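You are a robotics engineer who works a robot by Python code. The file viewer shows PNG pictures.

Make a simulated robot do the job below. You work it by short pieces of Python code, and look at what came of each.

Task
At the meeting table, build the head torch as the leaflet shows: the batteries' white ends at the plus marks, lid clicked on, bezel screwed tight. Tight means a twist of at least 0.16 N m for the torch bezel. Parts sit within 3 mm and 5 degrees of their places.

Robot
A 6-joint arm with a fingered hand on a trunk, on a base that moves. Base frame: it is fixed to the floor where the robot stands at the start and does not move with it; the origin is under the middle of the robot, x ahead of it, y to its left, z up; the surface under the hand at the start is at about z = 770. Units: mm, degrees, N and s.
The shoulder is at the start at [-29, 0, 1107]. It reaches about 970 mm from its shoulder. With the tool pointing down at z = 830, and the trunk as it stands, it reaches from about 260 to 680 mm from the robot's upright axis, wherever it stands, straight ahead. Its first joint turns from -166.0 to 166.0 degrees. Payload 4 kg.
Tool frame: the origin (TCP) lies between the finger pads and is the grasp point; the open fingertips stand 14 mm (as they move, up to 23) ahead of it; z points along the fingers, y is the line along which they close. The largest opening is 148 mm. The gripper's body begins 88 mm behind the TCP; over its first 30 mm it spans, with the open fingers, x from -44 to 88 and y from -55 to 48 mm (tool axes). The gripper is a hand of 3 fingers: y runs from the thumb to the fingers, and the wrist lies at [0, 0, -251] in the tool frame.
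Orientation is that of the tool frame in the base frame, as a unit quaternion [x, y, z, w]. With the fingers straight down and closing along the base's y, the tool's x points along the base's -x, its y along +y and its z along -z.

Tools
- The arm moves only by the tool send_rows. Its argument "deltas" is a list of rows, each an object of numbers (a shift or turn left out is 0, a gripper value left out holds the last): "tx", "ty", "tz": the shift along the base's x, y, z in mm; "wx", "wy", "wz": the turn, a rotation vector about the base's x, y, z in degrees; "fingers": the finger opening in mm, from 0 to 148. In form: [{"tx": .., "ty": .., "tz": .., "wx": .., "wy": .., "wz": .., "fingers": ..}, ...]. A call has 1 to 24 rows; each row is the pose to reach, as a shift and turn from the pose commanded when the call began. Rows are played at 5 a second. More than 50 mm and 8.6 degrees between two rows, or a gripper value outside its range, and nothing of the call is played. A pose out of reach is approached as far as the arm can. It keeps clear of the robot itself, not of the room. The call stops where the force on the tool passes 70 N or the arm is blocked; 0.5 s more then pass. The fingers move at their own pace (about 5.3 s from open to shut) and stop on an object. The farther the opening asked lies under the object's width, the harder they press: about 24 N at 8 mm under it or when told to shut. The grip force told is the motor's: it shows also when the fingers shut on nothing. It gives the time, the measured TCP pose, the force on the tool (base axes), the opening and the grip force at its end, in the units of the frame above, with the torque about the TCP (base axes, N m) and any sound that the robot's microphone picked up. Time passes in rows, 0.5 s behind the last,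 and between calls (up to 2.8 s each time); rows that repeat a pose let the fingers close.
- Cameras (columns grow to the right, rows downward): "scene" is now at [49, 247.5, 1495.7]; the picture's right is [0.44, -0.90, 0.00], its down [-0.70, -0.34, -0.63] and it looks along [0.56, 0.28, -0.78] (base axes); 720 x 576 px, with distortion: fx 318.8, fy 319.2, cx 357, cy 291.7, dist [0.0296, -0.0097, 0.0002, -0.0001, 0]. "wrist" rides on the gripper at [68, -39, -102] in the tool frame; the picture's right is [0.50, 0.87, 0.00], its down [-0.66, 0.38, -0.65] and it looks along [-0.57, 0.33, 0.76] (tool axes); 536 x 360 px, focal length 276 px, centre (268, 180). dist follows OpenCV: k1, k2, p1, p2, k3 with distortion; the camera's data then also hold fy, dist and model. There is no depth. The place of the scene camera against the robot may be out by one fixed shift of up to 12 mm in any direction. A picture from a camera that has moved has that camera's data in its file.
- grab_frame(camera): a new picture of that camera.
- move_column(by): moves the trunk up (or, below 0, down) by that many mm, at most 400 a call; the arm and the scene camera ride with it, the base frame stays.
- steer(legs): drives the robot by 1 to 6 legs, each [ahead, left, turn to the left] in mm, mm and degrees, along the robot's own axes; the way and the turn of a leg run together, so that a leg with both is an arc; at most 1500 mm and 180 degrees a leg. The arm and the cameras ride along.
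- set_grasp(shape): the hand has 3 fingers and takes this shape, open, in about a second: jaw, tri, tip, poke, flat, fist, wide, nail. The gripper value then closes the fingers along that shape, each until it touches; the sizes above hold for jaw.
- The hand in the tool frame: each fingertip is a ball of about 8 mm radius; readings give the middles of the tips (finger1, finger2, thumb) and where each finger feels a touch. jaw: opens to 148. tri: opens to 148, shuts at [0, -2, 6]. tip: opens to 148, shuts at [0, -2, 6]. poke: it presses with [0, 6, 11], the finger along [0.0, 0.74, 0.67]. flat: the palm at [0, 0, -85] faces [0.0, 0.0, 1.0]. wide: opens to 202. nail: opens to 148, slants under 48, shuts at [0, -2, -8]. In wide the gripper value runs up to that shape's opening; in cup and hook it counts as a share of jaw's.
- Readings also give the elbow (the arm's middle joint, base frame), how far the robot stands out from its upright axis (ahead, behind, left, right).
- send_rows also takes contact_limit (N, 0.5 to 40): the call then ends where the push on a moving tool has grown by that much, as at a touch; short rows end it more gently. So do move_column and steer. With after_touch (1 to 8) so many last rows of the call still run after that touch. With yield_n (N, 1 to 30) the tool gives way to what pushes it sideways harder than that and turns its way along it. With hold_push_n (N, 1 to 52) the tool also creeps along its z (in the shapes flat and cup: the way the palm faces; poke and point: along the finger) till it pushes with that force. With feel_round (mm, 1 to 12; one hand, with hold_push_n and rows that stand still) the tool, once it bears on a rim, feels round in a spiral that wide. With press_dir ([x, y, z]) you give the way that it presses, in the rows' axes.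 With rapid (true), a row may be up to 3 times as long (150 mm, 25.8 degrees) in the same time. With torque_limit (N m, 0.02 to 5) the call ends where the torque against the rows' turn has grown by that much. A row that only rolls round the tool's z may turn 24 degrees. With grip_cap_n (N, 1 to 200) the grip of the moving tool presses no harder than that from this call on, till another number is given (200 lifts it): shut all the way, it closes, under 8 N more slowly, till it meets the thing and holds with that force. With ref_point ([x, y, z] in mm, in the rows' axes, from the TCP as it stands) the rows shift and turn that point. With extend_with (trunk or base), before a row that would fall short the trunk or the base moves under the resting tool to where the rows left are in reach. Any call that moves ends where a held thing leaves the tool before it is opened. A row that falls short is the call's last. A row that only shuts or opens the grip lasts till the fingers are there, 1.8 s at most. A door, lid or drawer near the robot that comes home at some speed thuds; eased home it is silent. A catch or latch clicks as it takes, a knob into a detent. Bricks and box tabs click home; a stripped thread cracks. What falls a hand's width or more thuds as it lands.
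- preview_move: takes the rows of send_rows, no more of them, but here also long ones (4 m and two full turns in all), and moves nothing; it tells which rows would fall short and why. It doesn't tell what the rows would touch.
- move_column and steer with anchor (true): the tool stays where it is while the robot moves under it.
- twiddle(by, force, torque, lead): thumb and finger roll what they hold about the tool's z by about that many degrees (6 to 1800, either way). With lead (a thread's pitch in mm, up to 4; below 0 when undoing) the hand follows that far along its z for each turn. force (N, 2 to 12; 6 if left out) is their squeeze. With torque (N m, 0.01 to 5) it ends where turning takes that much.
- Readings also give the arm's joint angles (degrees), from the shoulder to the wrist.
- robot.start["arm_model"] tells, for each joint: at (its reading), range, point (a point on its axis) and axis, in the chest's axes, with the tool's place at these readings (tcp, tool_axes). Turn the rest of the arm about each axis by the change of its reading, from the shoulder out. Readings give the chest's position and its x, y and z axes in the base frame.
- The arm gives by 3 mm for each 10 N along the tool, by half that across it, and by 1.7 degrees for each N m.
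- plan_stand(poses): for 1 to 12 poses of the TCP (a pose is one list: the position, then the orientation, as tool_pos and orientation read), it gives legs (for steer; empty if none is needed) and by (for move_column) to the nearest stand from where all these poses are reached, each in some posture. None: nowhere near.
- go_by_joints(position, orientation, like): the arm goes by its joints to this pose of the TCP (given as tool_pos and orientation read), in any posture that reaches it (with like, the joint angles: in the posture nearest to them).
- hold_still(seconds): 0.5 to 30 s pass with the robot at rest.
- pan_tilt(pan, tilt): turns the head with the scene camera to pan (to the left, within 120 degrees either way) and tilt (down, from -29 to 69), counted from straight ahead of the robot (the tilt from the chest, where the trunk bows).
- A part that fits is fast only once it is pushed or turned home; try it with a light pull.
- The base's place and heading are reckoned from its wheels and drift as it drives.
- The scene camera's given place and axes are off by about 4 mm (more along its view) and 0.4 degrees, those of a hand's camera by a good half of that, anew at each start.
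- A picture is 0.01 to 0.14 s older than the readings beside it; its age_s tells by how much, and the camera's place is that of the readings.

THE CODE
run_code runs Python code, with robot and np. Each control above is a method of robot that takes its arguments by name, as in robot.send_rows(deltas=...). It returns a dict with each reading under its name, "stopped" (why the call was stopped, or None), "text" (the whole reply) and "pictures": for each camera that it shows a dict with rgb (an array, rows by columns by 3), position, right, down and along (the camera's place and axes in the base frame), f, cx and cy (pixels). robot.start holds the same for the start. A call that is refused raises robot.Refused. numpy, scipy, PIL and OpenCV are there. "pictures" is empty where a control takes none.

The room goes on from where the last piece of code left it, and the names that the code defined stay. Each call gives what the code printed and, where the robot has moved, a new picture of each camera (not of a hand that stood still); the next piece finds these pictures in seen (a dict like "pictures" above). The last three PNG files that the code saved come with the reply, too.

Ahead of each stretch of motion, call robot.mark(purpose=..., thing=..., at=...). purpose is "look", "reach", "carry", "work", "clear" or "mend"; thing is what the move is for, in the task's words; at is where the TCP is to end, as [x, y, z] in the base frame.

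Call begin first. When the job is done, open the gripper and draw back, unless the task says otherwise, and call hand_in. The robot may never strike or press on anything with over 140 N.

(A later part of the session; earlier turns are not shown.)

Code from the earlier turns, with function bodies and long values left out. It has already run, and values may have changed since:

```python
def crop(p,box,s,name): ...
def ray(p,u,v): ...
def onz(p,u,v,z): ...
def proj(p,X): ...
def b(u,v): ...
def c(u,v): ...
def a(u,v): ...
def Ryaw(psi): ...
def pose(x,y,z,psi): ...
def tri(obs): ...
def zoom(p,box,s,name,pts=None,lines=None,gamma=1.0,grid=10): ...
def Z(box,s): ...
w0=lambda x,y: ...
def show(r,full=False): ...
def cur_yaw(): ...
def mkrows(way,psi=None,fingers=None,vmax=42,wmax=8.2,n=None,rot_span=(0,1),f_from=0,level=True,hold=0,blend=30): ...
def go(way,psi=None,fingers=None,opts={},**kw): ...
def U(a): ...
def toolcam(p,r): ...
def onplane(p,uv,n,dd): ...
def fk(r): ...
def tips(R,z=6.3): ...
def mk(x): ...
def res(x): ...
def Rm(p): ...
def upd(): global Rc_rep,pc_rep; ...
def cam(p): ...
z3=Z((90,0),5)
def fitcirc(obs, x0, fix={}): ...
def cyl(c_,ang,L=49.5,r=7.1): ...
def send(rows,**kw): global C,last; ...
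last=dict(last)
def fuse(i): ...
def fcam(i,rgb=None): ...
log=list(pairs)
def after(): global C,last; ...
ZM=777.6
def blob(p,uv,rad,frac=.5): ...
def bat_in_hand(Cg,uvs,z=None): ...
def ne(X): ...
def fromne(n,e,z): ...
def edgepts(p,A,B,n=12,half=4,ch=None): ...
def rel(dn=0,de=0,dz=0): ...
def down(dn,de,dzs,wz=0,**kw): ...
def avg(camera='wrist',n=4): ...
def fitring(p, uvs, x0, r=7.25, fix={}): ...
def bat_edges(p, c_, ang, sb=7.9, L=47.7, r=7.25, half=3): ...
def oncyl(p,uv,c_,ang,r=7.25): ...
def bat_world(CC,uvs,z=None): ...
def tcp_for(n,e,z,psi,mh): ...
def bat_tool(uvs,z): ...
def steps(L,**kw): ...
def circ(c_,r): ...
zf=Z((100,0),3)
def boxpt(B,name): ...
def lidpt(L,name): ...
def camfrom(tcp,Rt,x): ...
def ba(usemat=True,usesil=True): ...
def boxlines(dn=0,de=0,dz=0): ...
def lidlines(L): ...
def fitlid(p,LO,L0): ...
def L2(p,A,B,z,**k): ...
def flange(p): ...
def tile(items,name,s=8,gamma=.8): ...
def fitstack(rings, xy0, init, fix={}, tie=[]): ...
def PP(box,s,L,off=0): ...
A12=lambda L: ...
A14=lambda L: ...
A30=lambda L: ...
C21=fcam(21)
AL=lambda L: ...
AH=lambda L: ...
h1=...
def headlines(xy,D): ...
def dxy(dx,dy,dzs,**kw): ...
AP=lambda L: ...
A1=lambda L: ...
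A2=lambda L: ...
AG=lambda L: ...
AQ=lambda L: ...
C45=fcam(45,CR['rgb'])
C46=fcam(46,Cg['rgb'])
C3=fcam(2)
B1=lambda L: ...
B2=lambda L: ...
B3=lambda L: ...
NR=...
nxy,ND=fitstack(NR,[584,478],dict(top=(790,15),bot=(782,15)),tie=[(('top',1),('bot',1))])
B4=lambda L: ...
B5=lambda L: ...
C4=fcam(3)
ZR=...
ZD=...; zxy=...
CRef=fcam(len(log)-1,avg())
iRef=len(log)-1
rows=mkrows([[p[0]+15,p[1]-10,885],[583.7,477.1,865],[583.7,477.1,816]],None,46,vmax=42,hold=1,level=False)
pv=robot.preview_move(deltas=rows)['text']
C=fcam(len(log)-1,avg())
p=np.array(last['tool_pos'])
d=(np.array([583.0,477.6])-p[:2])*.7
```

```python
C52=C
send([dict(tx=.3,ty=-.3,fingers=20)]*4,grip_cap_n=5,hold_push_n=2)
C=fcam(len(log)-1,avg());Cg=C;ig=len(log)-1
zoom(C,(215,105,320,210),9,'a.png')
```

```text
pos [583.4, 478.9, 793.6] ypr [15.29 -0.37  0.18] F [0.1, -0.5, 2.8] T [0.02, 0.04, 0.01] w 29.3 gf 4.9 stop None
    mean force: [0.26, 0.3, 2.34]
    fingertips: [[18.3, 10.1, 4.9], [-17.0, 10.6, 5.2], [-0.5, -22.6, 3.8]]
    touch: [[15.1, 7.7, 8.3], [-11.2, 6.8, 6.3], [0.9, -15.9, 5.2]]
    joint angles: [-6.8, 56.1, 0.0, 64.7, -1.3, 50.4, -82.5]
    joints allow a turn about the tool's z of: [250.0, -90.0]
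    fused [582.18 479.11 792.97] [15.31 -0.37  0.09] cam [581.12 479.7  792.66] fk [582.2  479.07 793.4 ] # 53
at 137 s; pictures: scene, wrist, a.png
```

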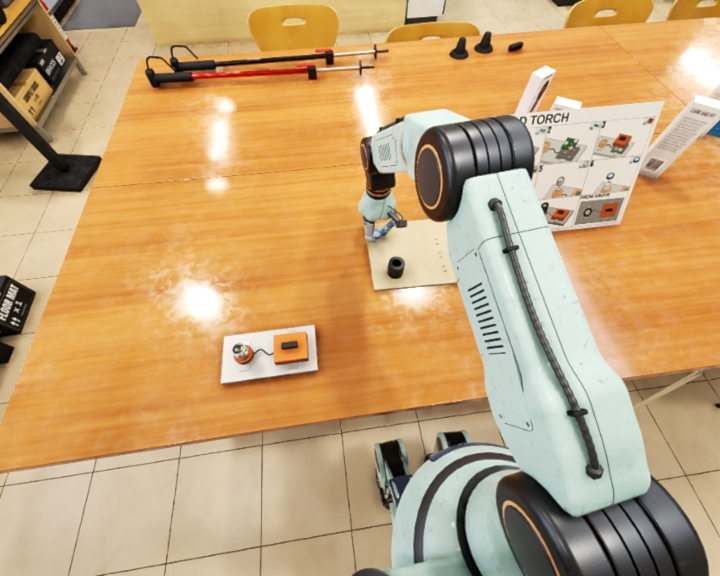

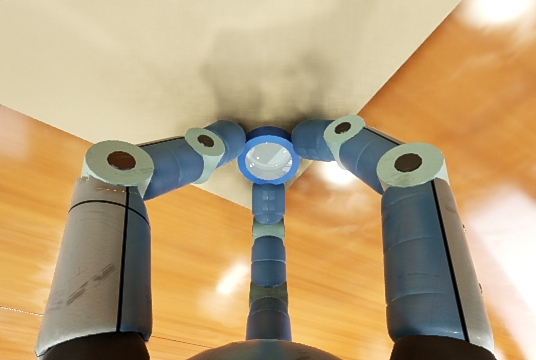

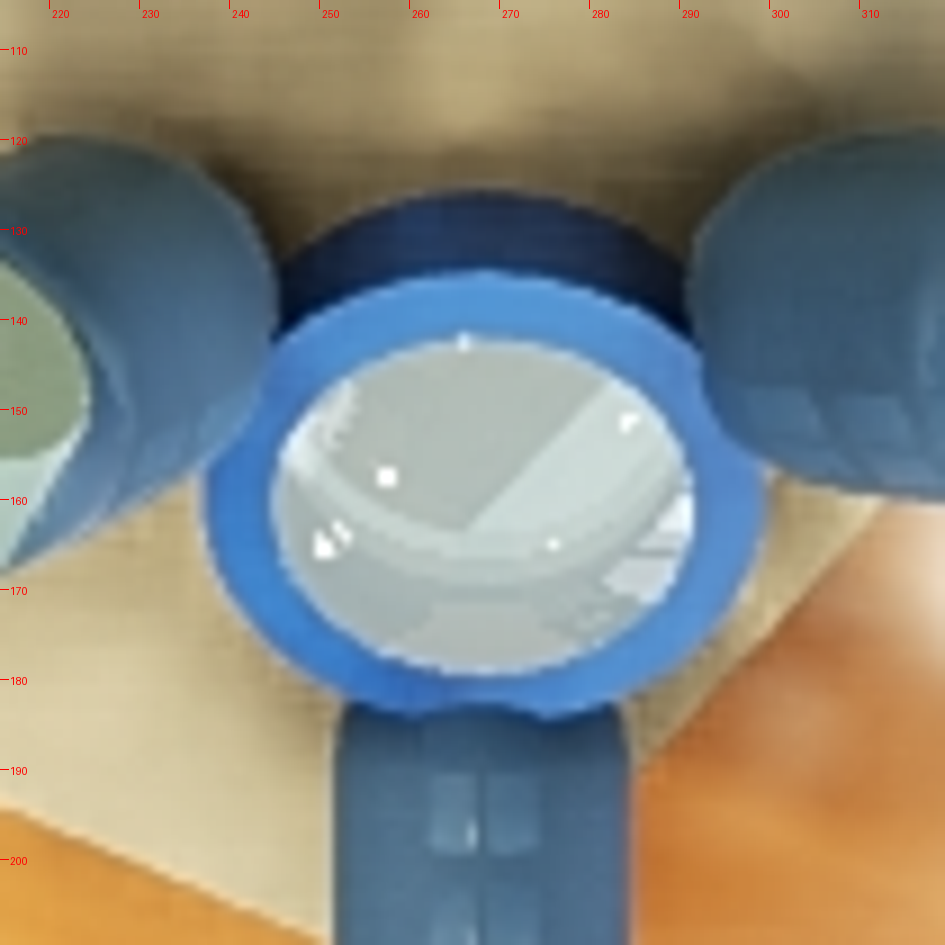

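```python
AR=lambda L:(CRef,PP((215,55),8,L))
CRef=fcam(iRef,CRef['rgb'])
sxy,SD=fitstack(dict(sh=[AR([(198,400),(270,235),(460,157),(650,235),(722,400),(690,520),(235,530)])],neck=[AR([(262,385),(335,292),(460,257),(590,295),(660,385)])],base=[AR([(270,420),(345,337),(460,310),(580,342),(650,420)])],top=[AR([(240,630),(310,495),(460,444),(610,495),(682,635),(610,772),(460,824),(305,767)])],inn=[AR([(287,635),(340,528),(460,489),(585,535),(633,640),(580,750),(460,790),(338,745)])]),h1,dict(sh=(799,20.5),neck=(807,16.3),base=(811.5,15),top=(831.5,15),inn=(831.5,11.7)),fix={('sh',0):799},tie=[(('top',0),('inn',0)),(('top',1),('base',1))])
robot.mark(purpose='carry',thing='lens onto the reflector',at=[196,734.5,844])
send([dict(tz=z) for z in (2,5,10,17)])
C=fcam(len(log)-1,avg())
zoom(C,(215,105,320,210),9,'a.png')
```

```text
xy [196.72 735.19] ne [382.59 657.89] {'sh': array([799.  ,  20.59]), 'neck': array([805.55,  16.1 ]), 'base': array([811.4 ,  14.89]), 'top': array([831.87,  14.89]), 'inn': array([831.87,  11.75])} rms 0.2
pos [583.2, 479.0, 809.7] ypr [15.29 -0.36  0.07] F [0.9, -0.4, -0.6] T [-0.01, -0.01, 0.0] w 29.3 gf 4.9 stop None
    fingertips: [[19.2, 10.3, 4.7], [-17.0, 10.6, 5.2], [-0.5, -22.6, 3.8]]
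    touch: [[13.5, 7.0, 5.1], [-12.1, 6.8, 5.7], [1.6, -15.9, 5.2]]
    joint angles: [-6.8, 54.4, 0.0, 65.2, -1.3, 51.6, -82.5]
    joints allow a turn about the tool's z of: [250.0, -90.0]
    fused [582.49 478.99 809.2 ] [15.35 -0.37  0.06] cam [581.97 479.57 808.55] fk [582.49 478.81 809.88] # 54
at 138 s; pictures: scene, wrist, a.png
```

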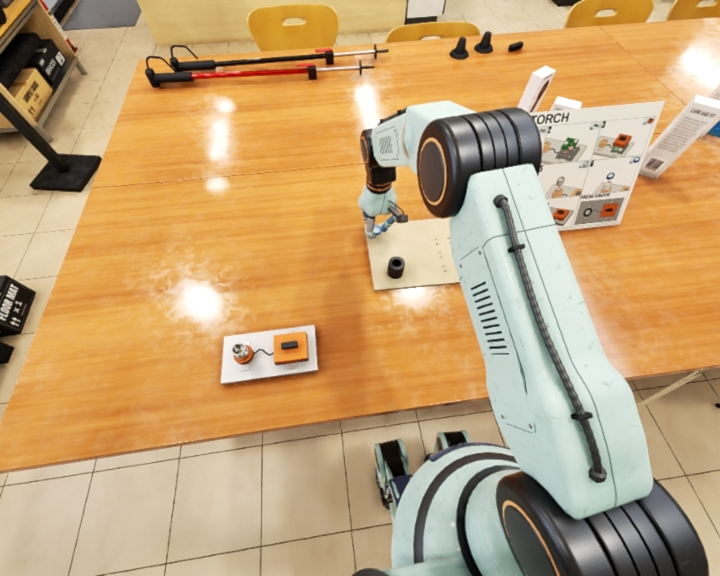

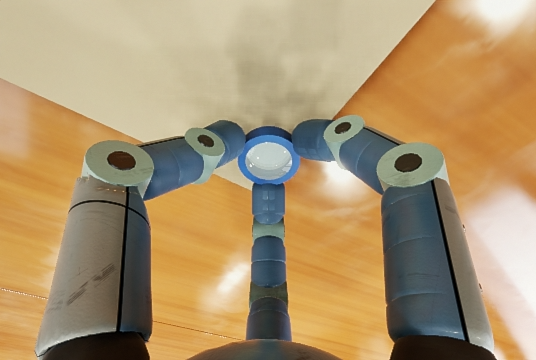

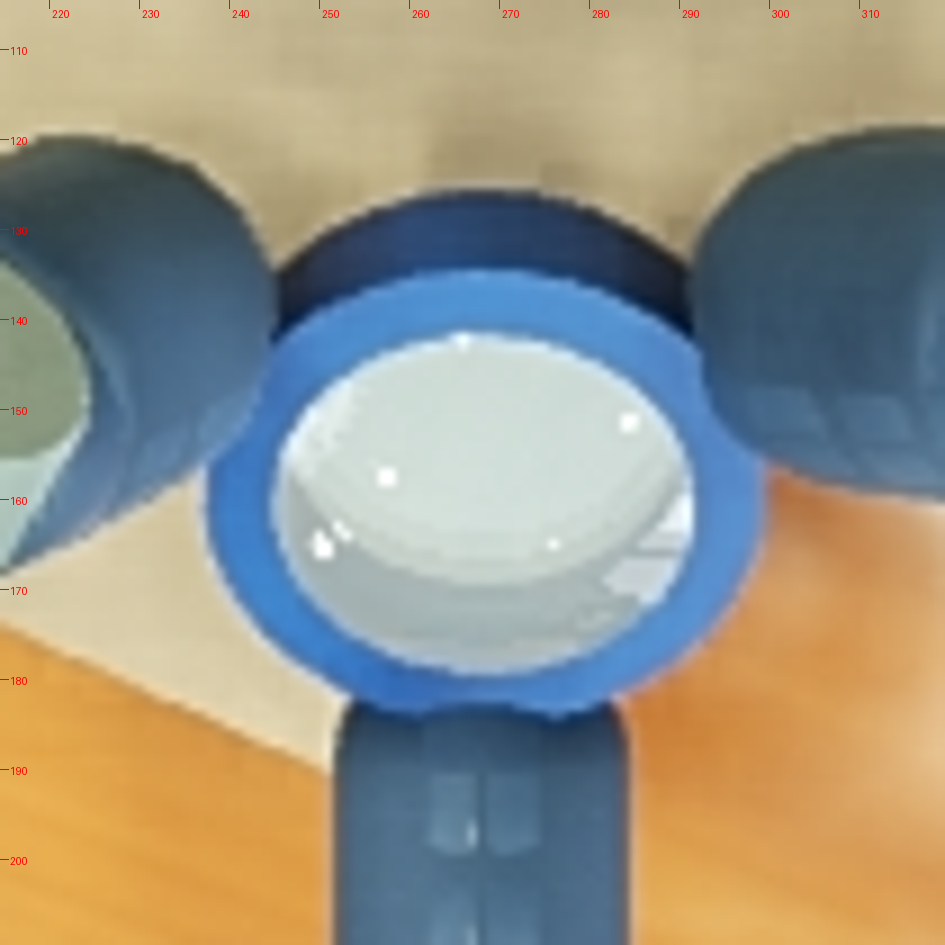

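```python
Cg=C;AG=lambda L:(Cg,PP((215,105),9,L))
LENS=dict(top=[(202,505),(300,325),(485,267),(670,330),(767,510),(700,660),(275,655),(400,716),(570,716)],inn=[(272,505),(335,385),(484,332),(635,385),(695,508),(632,628),(484,675),(335,626)],bot=[(290,262),(380,205),(485,187),(590,207),(675,265)])
gxy,GD=fitstack({k:[AG(v)] for k,v in LENS.items()},[583,479],dict(top=(805,15),inn=(805,11.2),bot=(797,15)),fix={('top',1):14.95},tie=[(('top',0),('inn',0)),(('top',1),('bot',1))])
mn=Cg['Rt'].T@(np.r_[gxy,GD['bot'][0]]-Cg['tcp']);print(mn)
t=np.r_[196.6,734.8,842]-Cg['Rt']@mn;print(t)
p=np.array(last['tool_pos'])
rows=mkrows([[p[0]-15,p[1]+10,870],[t[0],t[1],888],t],None,vmax=36,hold=1,blend=24,level=False);print(len(rows))
pv=robot.preview_move(deltas=rows)['text'];print(pv)
if pv.startswith('every'): send(rows)
C=fcam(len(log)-1,avg())
zoom(C,(215,60,320,195),8,'a.png',lines=[circ([*sxy,SD['sh'][0]],SD['sh'][1])])
print('lens',C['tcp']+C['Rt']@mn)
```

```text
xy [582.08 478.47] ne [687.17 309.12] {'top': array([806.06,  14.95]), 'inn': array([806.06,  11.17]), 'bot': array([798.49,  14.95])} rms 0.36
[ 0.61 -0.4  10.71]
[197.01 735.32 852.71]
18
every row is in reach
fingertips at the last pose, as now bent (base frame): [[176.0, 740.0, 848.0], [211.0, 749.0, 849.0], [203.0, 714.0, 848.0]]
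pos [198.5, 735.1, 852.8] ypr [15.29 -0.34 -0.05] F [0.1, 0.0, -0.9] T [-0.01, -0.02, -0.01] w 28.3 gf 5.2 stop None
    fingertips: [[17.7, 10.5, 4.2], [-17.0, 10.6, 5.2], [-0.5, -22.6, 3.8]]
    touch: [[13.3, 7.5, 4.9], [-12.0, 7.0, 5.3], [1.0, -15.0, 4.6]]
    joint angles: [-51.8, 39.8, 0.0, 94.8, -10.9, 40.4, -30.2]
    joints allow a turn about the tool's z of: [200.0, -140.0]
    fused [198.01 734.98 852.92] [15.29 -0.35 -0.04] cam [197.61 733.83 852.48] fk [198.3  735.3  853.69] # 55
lens [197.6  734.44 842.2 ]
at 142 s; pictures: scene, wrist, a.png
```

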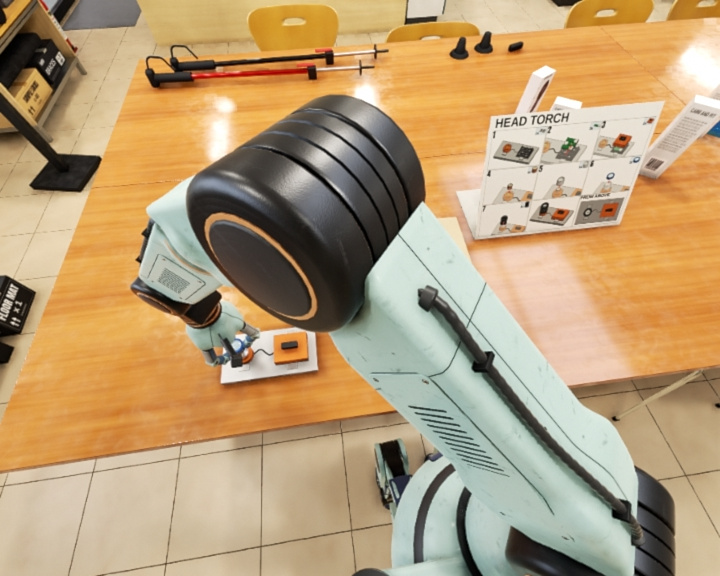

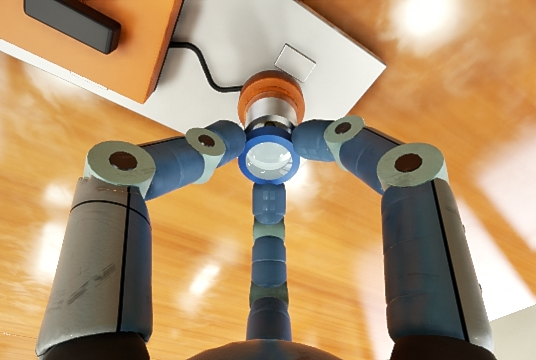

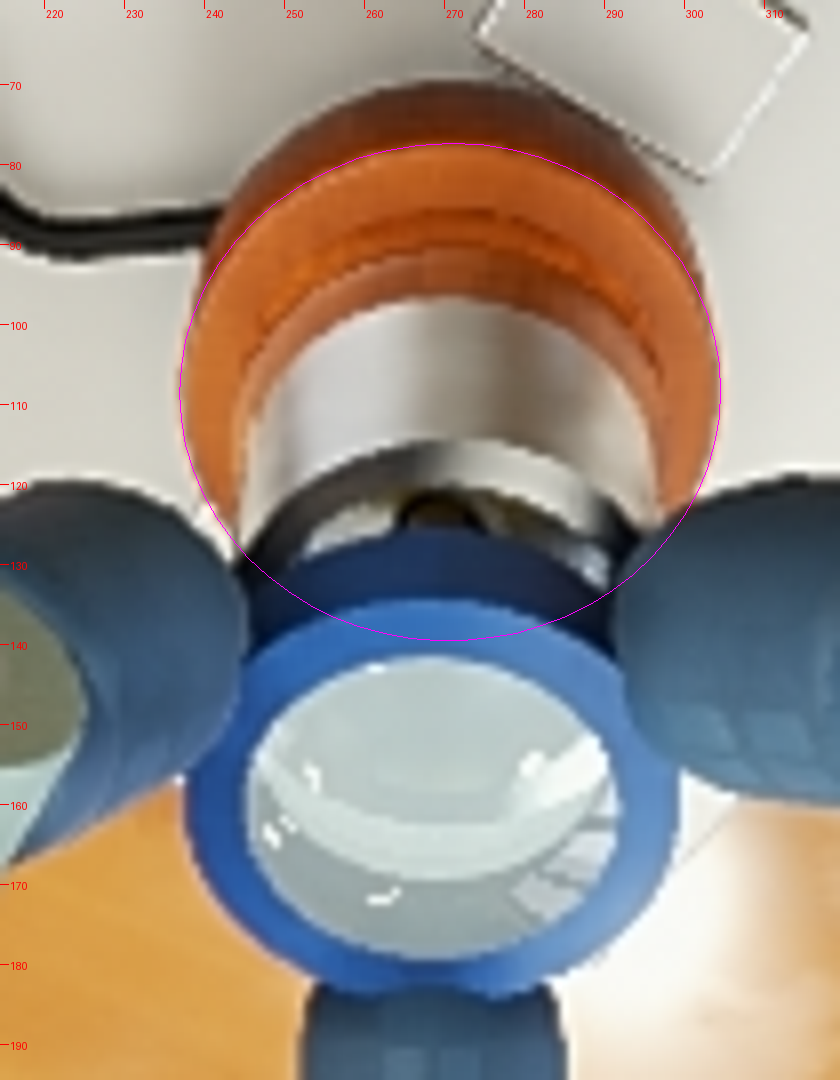

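```python
dxy(-.55,.4,[2,4,5])
C=fcam(len(log)-1,avg())
zoom(C,(215,60,320,195),8,'a.png',lines=[circ([*sxy,SD['sh'][0]],SD['sh'][1]),circ([*sxy,SD['top'][0]],SD['top'][1])])
print('lens',C['tcp']+C['Rt']@mn)
```

```text
pos [196.9, 734.5, 848.5] ypr [15.29 -0.36  0.07] F [0.5, 0.1, -0.2] T [0.0, 0.02, -0.01] w 28.3 gf 4.7 stop None
    fingertips: [[17.7, 10.5, 4.2], [-17.0, 10.6, 5.2], [-0.5, -22.6, 3.8]]
    touch: [[13.5, 6.9, 5.0], [-12.3, 7.1, 4.6], [0.1, -14.8, 4.5]]
    joint angles: [-51.9, 40.3, 0.0, 94.8, -11.0, 39.9, -30.1]
    joints allow a turn about the tool's z of: [200.0, -140.0]
    fused [196.91 735.54 849.04] [15.36 -0.38  0.01] cam [197.43 735.44 850.48] fk [196.97 735.98 849.07] # 56
lens [196.5  735.02 838.32]
at 143 s; pictures: scene, wrist, a.png
```

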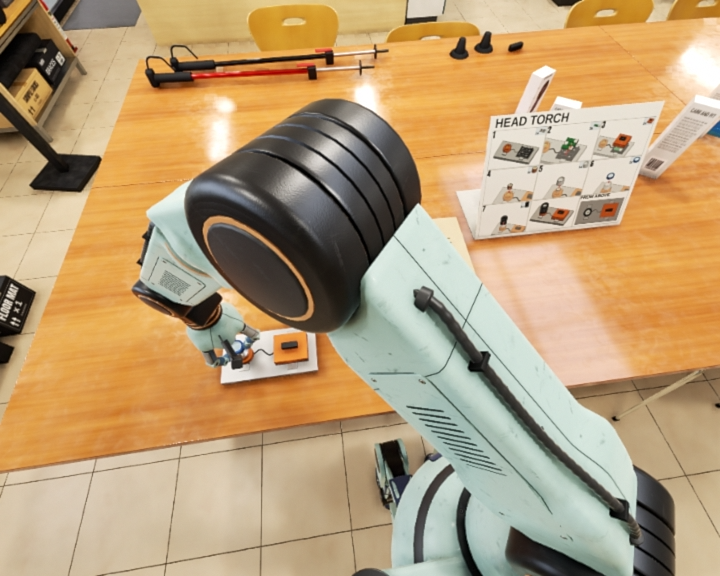

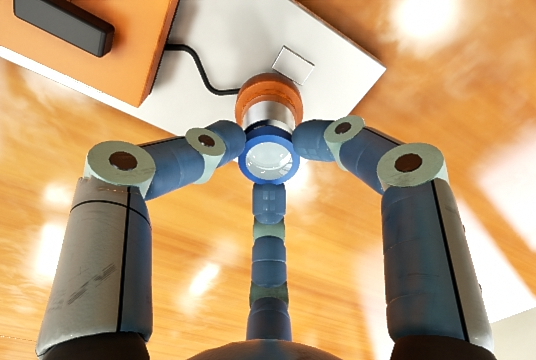

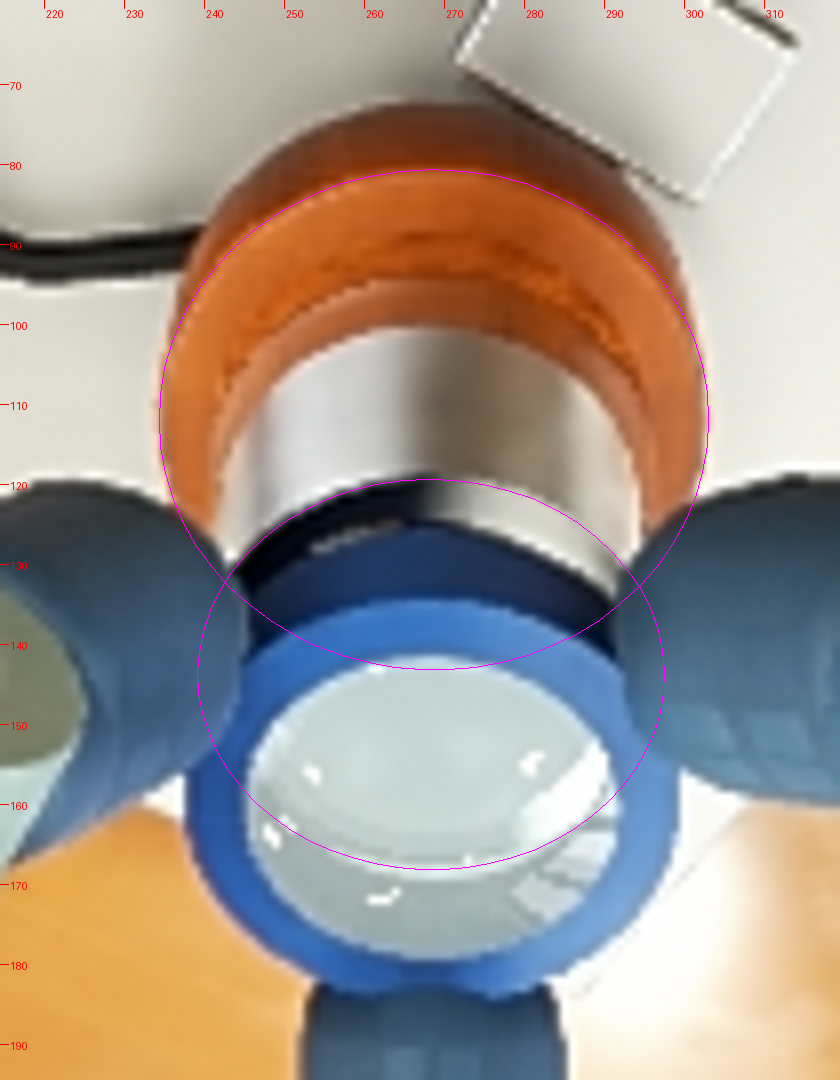

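```python
dxy(0.05,0,[1.2,2.4,3.4,4.2,5,5.8,6.6,7.4,8.2,9],contact_limit=2)
C=fcam(len(log)-1,avg())
zoom(C,(215,60,320,195),8,'a.png',gamma=.7)
print('lens',C['tcp']+C['Rt']@mn)
```

```text
pos [196.9, 736.8, 841.6] ypr [15.29 -0.36  0.07] F [0.2, 0.2, 1.1] T [-0.02, -0.03, -0.01] w 28.4 gf 4.7 stop stopped in row 8: the force on the tool changed by as much as was asked; the commanded pose now lies on the row's line, as far along as the tool got
    fingertips: [[17.7, 10.5, 4.2], [-17.0, 10.6, 5.2], [-0.9, -21.5, 5.0]]
    touch: [[13.6, 7.3, 5.2], [-11.5, 6.4, 5.5], [1.0, -15.2, 5.0]]
    joint angles: [-51.8, 40.9, 0.0, 94.7, -11.1, 39.3, -30.0]
    joints allow a turn about the tool's z of: [200.0, -140.0]
    stopped in row 8: the force on the tool changed by as much as was asked; the commanded pose now lies on the row's line, as far along as the tool got
    fused [196.82 736.64 842.76] [15.27 -0.36  0.1 ] cam [196.45 736.55 842.92] fk [197.29 736.46 843.8 ] # 57
lens [196.4  736.12 832.05]
at 145 s; pictures: scene, wrist, a.png
```

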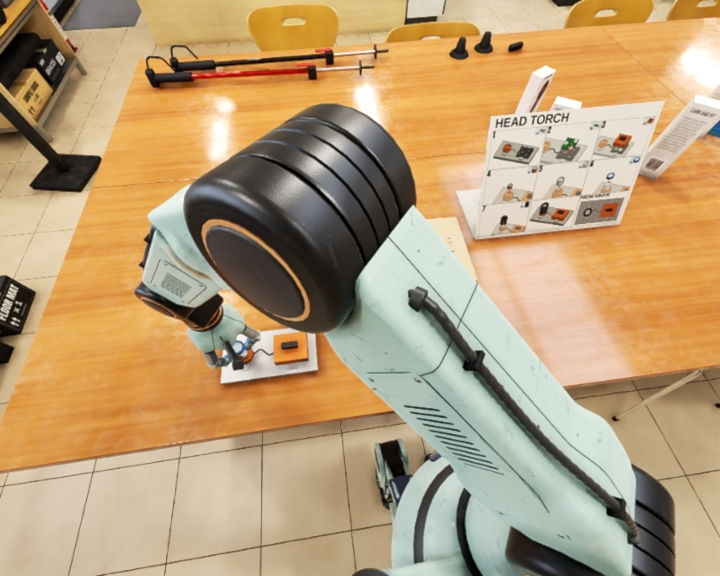

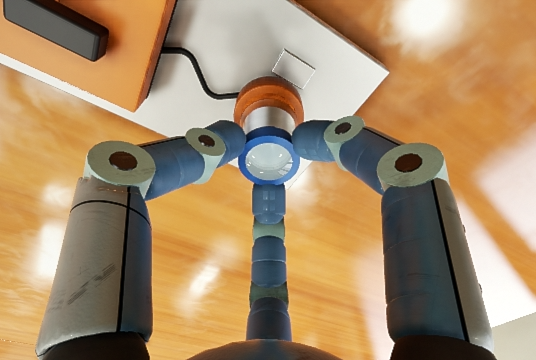

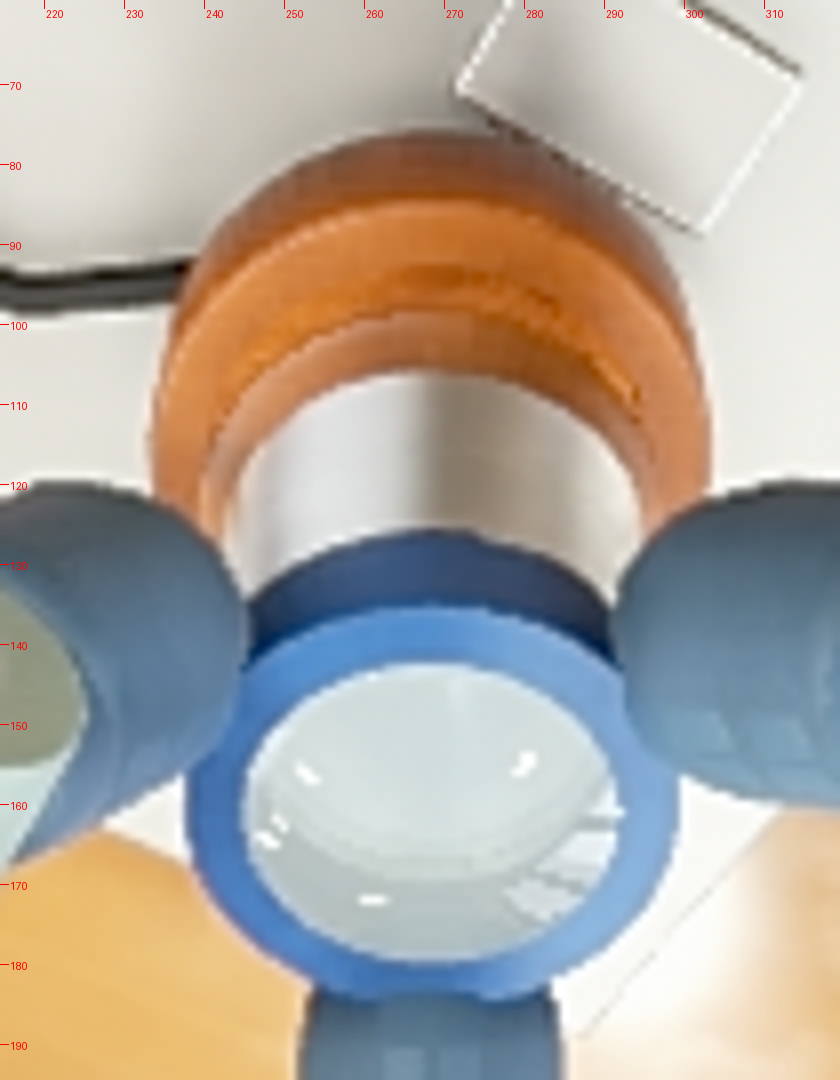

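```python
robot.mark(purpose='clear',thing='lens',at=[196.6,736,872])
send([dict(tx=-.1,ty=-.4,tz=0),dict(tx=-.1,ty=-.4,tz=0,fingers=38),dict(tz=1,fingers=62),dict(tz=8),dict(tz=19),dict(tz=30)])
CS=fcam(len(log)-1,avg());iS=len(log)-1
zoom(CS,(215,50,320,170),8,'b.png',gamma=.9)
```

```text
pos [197.3, 735.8, 873.0] ypr [15.4  -0.36  0.07] F [-0.8, -0.3, -0.5] T [-0.02, -0.01, 0.04] w 62.7 gf 0.1 stop None
    fingertips: [[32.8, 18.6, 5.7], [-34.7, 20.1, 5.8], [-0.8, -38.5, 5.9]]
    joint angles: [-52.1, 37.8, 0.0, 94.9, -10.5, 42.3, -30.5]
    joints allow a turn about the tool's z of: [200.0, -140.0]
    fused [197.02 735.25 872.49] [15.44 -0.42  0.06] cam [196.68 735.01 873.11] fk [197.36 734.93 872.42] # 58
at 147 s; pictures: scene, wrist, b.png
```

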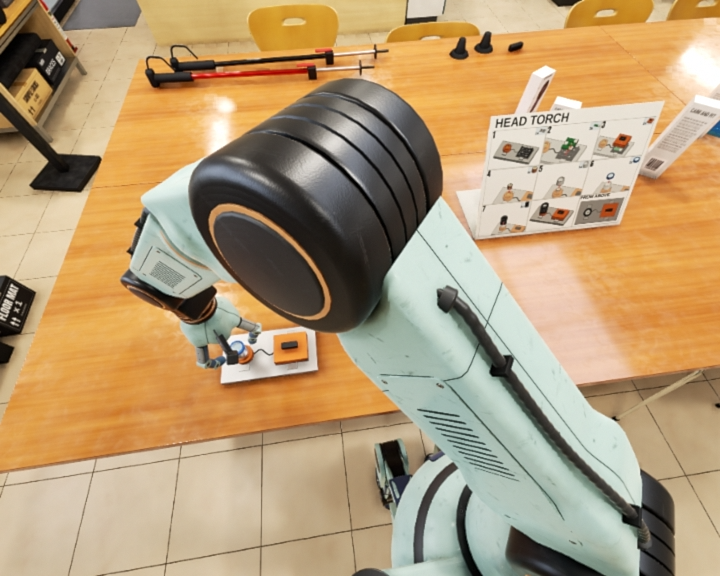

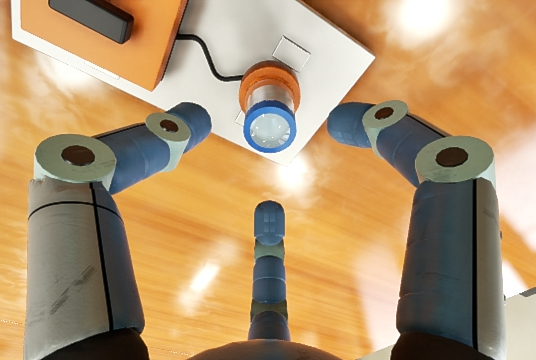

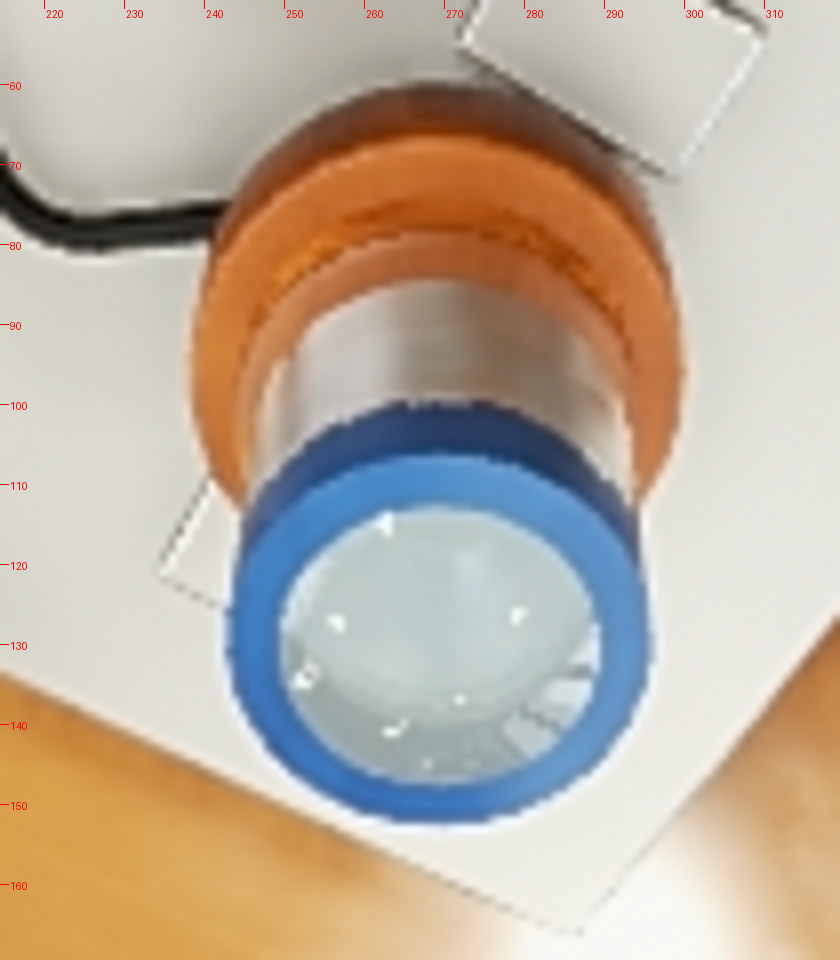

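```python
AS=lambda L:(CS,PP((215,50),8,L))
sxy2,SD2=fitstack(dict(sh=[AS([(189,365),(260,205),(437,134),(615,205),(687,370),(660,480),(220,480)])],base=[AS([(262,385),(335,302),(440,277),(550,308),(620,385)])],bot=[AS([(262,490),(340,420),(440,399),(545,423),(620,495)])],top=[AS([(224,635),(290,505),(440,453),(590,505),(654,642),(590,773),(440,827),(288,770)])],inn=[AS([(278,638),(328,542),(440,506),(555,545),(601,642),(553,742),(440,783),(326,742)])]),h1,dict(sh=(799,20.5),base=(811.5,15),bot=(831.5,15),top=(839.5,15),inn=(839.5,11.2)),fix={('sh',0):799},tie=[(('top',0),('inn',0)),(('top',1),('base',1)),(('top',1),('bot',1))])
assert abs(SD2['top'][0]-839.7)<2
robot.mark(purpose='reach',thing='bezel',at=[468,414.8,813])
p=np.array(last['tool_pos'])
rows=mkrows([[p[0]+25,p[1]-28,890],[468,414.8,885],[468,414.8,848]],70,62,vmax=42,hold=1,blend=22,level=False);print(len(rows))
pv=robot.preview_move(deltas=rows)['text'];print(pv)
if pv.startswith('every'): send(rows)
C=fcam(len(log)-1,avg());CZ=C
zoom(C,(210,60,330,180),8,'a.png',gamma=.7,lines=[circ([*zxy,ZD[k][0]],ZD[k][1]) for k in ZD])
```

```text
xy [196.75 735.46] ne [382.69 658.15] {'sh': array([799.  ,  20.64]), 'base': array([811.85,  14.84]), 'bot': array([832.8 ,  14.84]), 'top': array([840.55,  14.84]), 'inn': array([840.55,  11.09])} rms 0.19
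14
every row is in reach
fingertips at the last pose, as now bent (base frame): [[439.0, 391.0, 843.0], [461.0, 454.0, 843.0], [505.0, 402.0, 843.0]]
pos [467.8, 414.1, 848.0] ypr [70.21 -0.39  0.15] F [-0.3, 0.5, 0.0] T [-0.01, -0.02, -0.01] w 62.8 gf 0.0 stop None
    fingertips: [[32.8, 18.6, 5.7], [-34.7, 20.1, 5.8], [-0.8, -38.5, 5.9]]
    joint angles: [-4.9, 34.5, 0.0, 100.8, -0.6, 36.1, -139.5]
    joints allow a turn about the tool's z of: [310.0, -30.0]
    fused [468.33 415.02 847.45] [70.23 -0.39  0.14] cam [468.65 415.49 847.57] fk [468.59 415.39 847.69] # 59
at 150 s; pictures: scene, wrist, a.png
```

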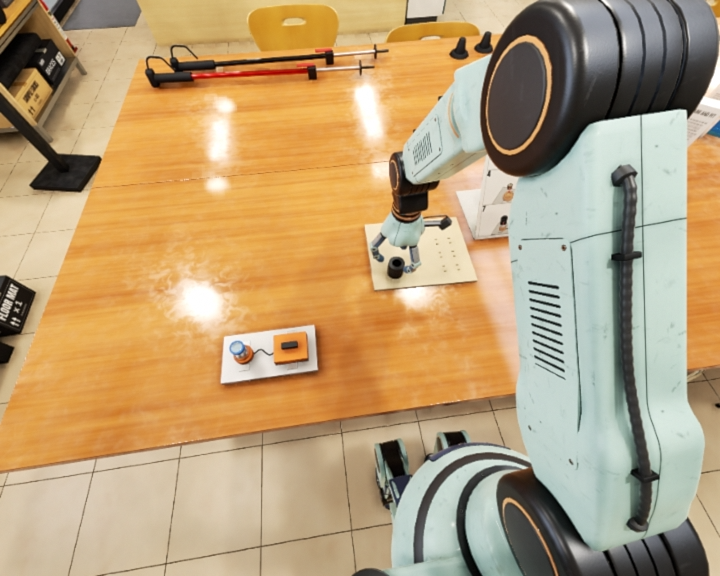

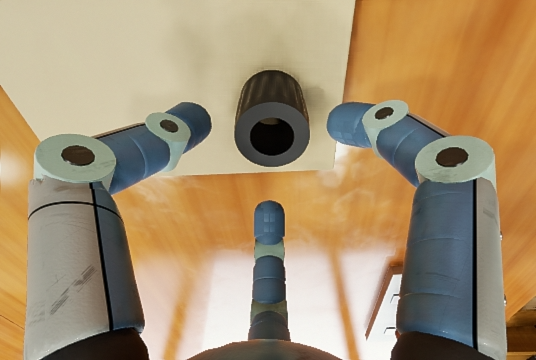

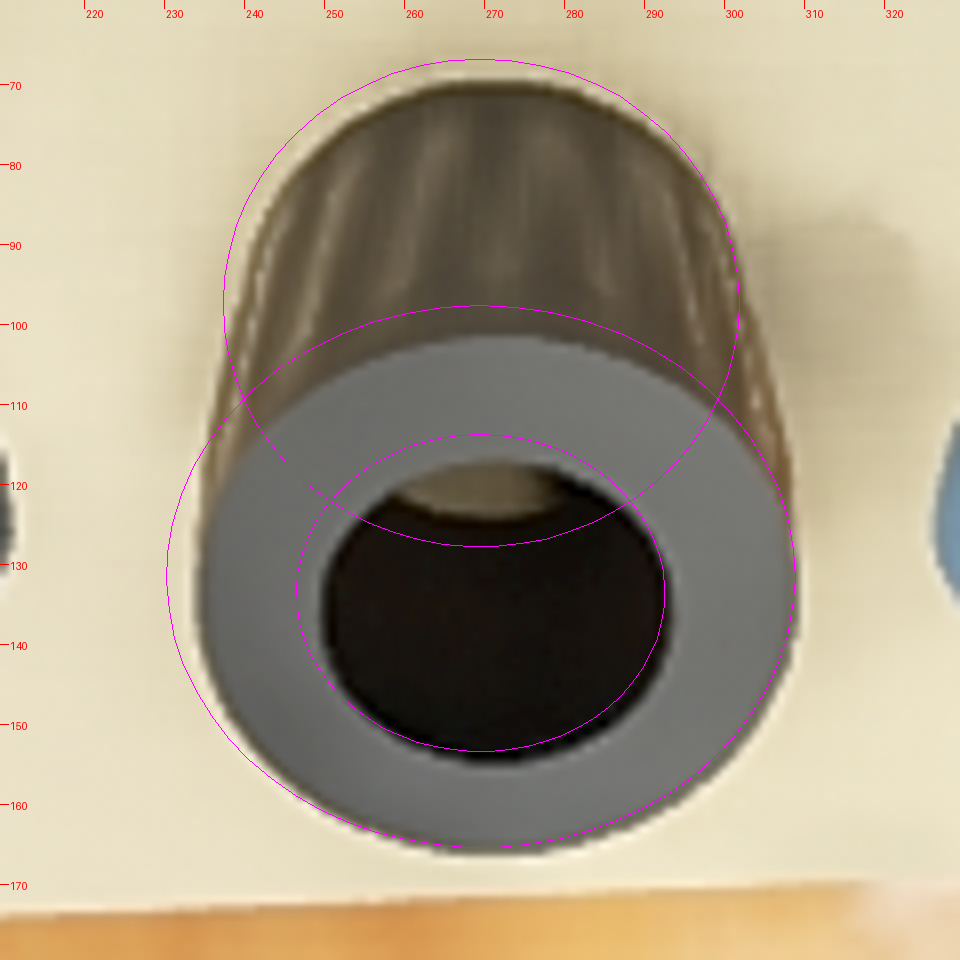

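```python
AZ=lambda L:(CZ,PP((210,60),8,L))
zxy,ZD=fitstack(dict(top=[AZ([(194,600),(285,408),(497,335),(710,412),(800,602),(712,782),(497,857),(283,780)])],inn=[AZ([(320,612),(372,503),(497,458),(622,505),(674,615),(622,724),(497,768),(372,722)])],base=[AZ([(270,210),(350,120),(490,78),(630,118),(710,205)])],bore=[AZ([(405,502),(490,519),(555,508)])]),[467,416],dict(top=(820,20.5),inn=(820,12),base=(ZM,20.5),bore=(ZM,17)),fix={('base',0):ZM+.2,('bore',0):ZM+.2},tie=[(('top',1),('base',1)),(('top',0),('inn',0))])
p=np.array(last['tool_pos']);t=np.r_[p[:2]+.5*(zxy-p[:2]),812.5]
rows=mkrows([t],None,vmax=10,level=False)
rows+=[dict(rows[-1])]+[dict(rows[-1],fingers=30) for i in range(2)]
send(rows,grip_cap_n=18)
C=fcam(len(log)-1,avg());Cg=C;ig=len(log)-1
zoom(C,(205,90,335,225),8,'a.png',gamma=.7)
```

```text
xy [466.8  414.86] ne [559.24 277.96] {'top': array([821.6 ,  20.27]), 'inn': array([821.6 ,  11.97]), 'base': array([777.8 ,  20.27]), 'bore': array([777.8,  17.5])} rms 0.22
pos [467.8, 415.6, 814.1] ypr [70.05 -0.32  0.06] F [0.3, -0.8, 0.7] T [0.0, 0.01, -0.02] w 39.4 gf 13.1 stop None
    mean force: [-0.24, -0.14, 0.08]
    fingertips: [[22.7, 13.3, 4.8], [-21.9, 13.8, 5.4], [-0.2, -25.6, 5.0]]
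    touch: [[18.4, 10.6, 3.8], [-16.7, 10.0, 5.2], [-0.1, -21.3, 4.8]]
    joint angles: [-4.9, 38.3, 0.0, 100.7, -0.7, 32.4, -139.4]
    joints allow a turn about the tool's z of: [310.0, -30.0]
    fused [467.57 415.21 813.47] [70.04 -0.32  0.03] cam [468.01 414.76 813.41] fk [467.32 415.38 813.73] # 60
at 153 s; pictures: scene, wrist, a.png
```

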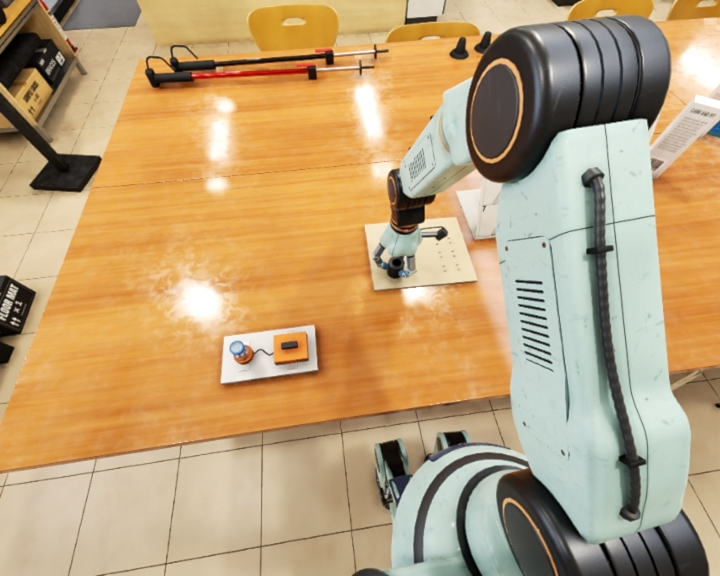

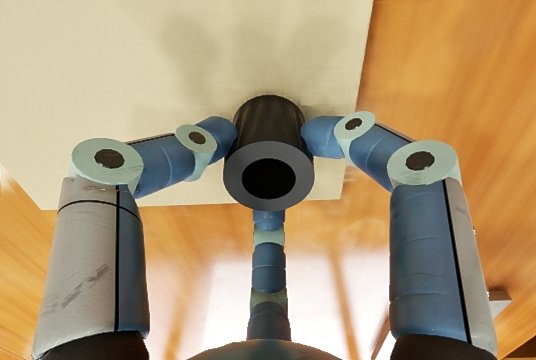

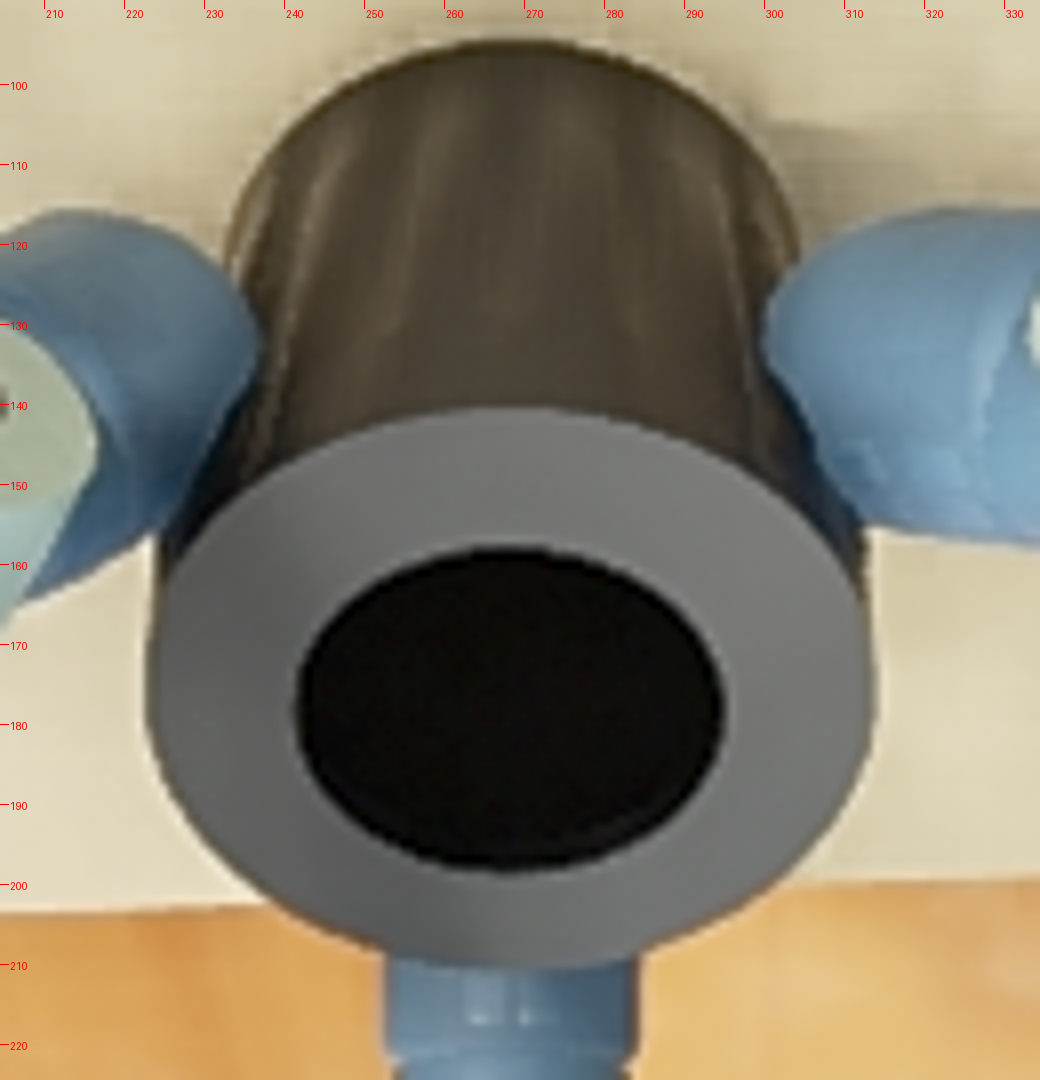

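```python
AG=lambda L:(Cg,PP((205,90),8,L))
gxy,GD=fitstack(dict(top=[AG([(144,690),(255,485),(513,405),(770,490),(878,695),(770,890),(513,970),(250,885)])],inn=[AG([(293,708),(358,592),(512,545),(665,595),(728,712),(665,828),(512,875),(357,826)])],base=[AG([(240,205),(340,90),(512,37),(680,90),(785,205)])]),[467,416],dict(top=(820,20.5),inn=(820,12),base=(ZM,20.5)),fix={('base',0):ZM+.2},tie=[(('top',1),('base',1)),(('top',0),('inn',0))])
mz=Cg['Rt'].T@(np.r_[gxy,ZM+.2]-Cg['tcp']);print(mz)
t=np.r_[196.7,735.1,850]-Ryaw(135).apply(mz);print(t)
robot.mark(purpose='carry',thing='bezel over the lens onto the lamp head',at=[float(t[0]),float(t[1]),842])
p=np.array(last['tool_pos'])
rows=mkrows([[p[0],p[1],880],[t[0],t[1],925],t],135,vmax=38,hold=1,blend=26,level=False,rot_span=(.12,.85));print(len(rows))
pv=robot.preview_move(deltas=rows)['text'];print(pv)
if pv.startswith('every'): send(rows)
C=fcam(len(log)-1,avg());CQ=C
zoom(C,(205,40,335,220),7,'a.png',gamma=.7,lines=[circ([196.7,735.3,799],20.6)])
print('bezel',C['tcp']+C['Rt']@mz)
```

```text
xy [467.39 416.31] ne [560.19 279.2 ] {'top': array([820.98,  20.55]), 'inn': array([820.98,  12.17]), 'base': array([777.8 ,  20.55])} rms 0.21
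[-0.77  0.52 35.67]
[197.61 734.92 885.67]
17
every row is in reach
fingertips at the last pose, as now bent (base frame): [[203.0, 710.0, 881.0], [172.0, 741.0, 881.0], [215.0, 753.0, 881.0]]
pos [195.7, 735.3, 886.8] ypr [134.97  -0.47   0.07] F [0.0, 0.0, -0.9] T [-0.01, 0.0, -0.02] w 39.5 gf 14.8 stop None
    fingertips: [[21.9, 12.0, 4.4], [-22.2, 12.0, 4.6], [-0.2, -25.6, 5.0]]
    touch: [[18.4, 10.1, 4.9], [-16.7, 9.9, 4.4], [-0.7, -20.9, 5.7]]
    joint angles: [-52.0, 36.3, 0.0, 94.7, -9.0, 44.0, -151.5]
    joints allow a turn about the tool's z of: [320.0, -20.0]
    fused [195.98 735.11 887.25] [134.99  -0.44   0.06] cam [196.25 734.87 888.41] fk [196.31 734.96 887.35] # 61
bezel [194.85 735.45 851.58]
at 157 s; pictures: scene, wrist, a.png
```

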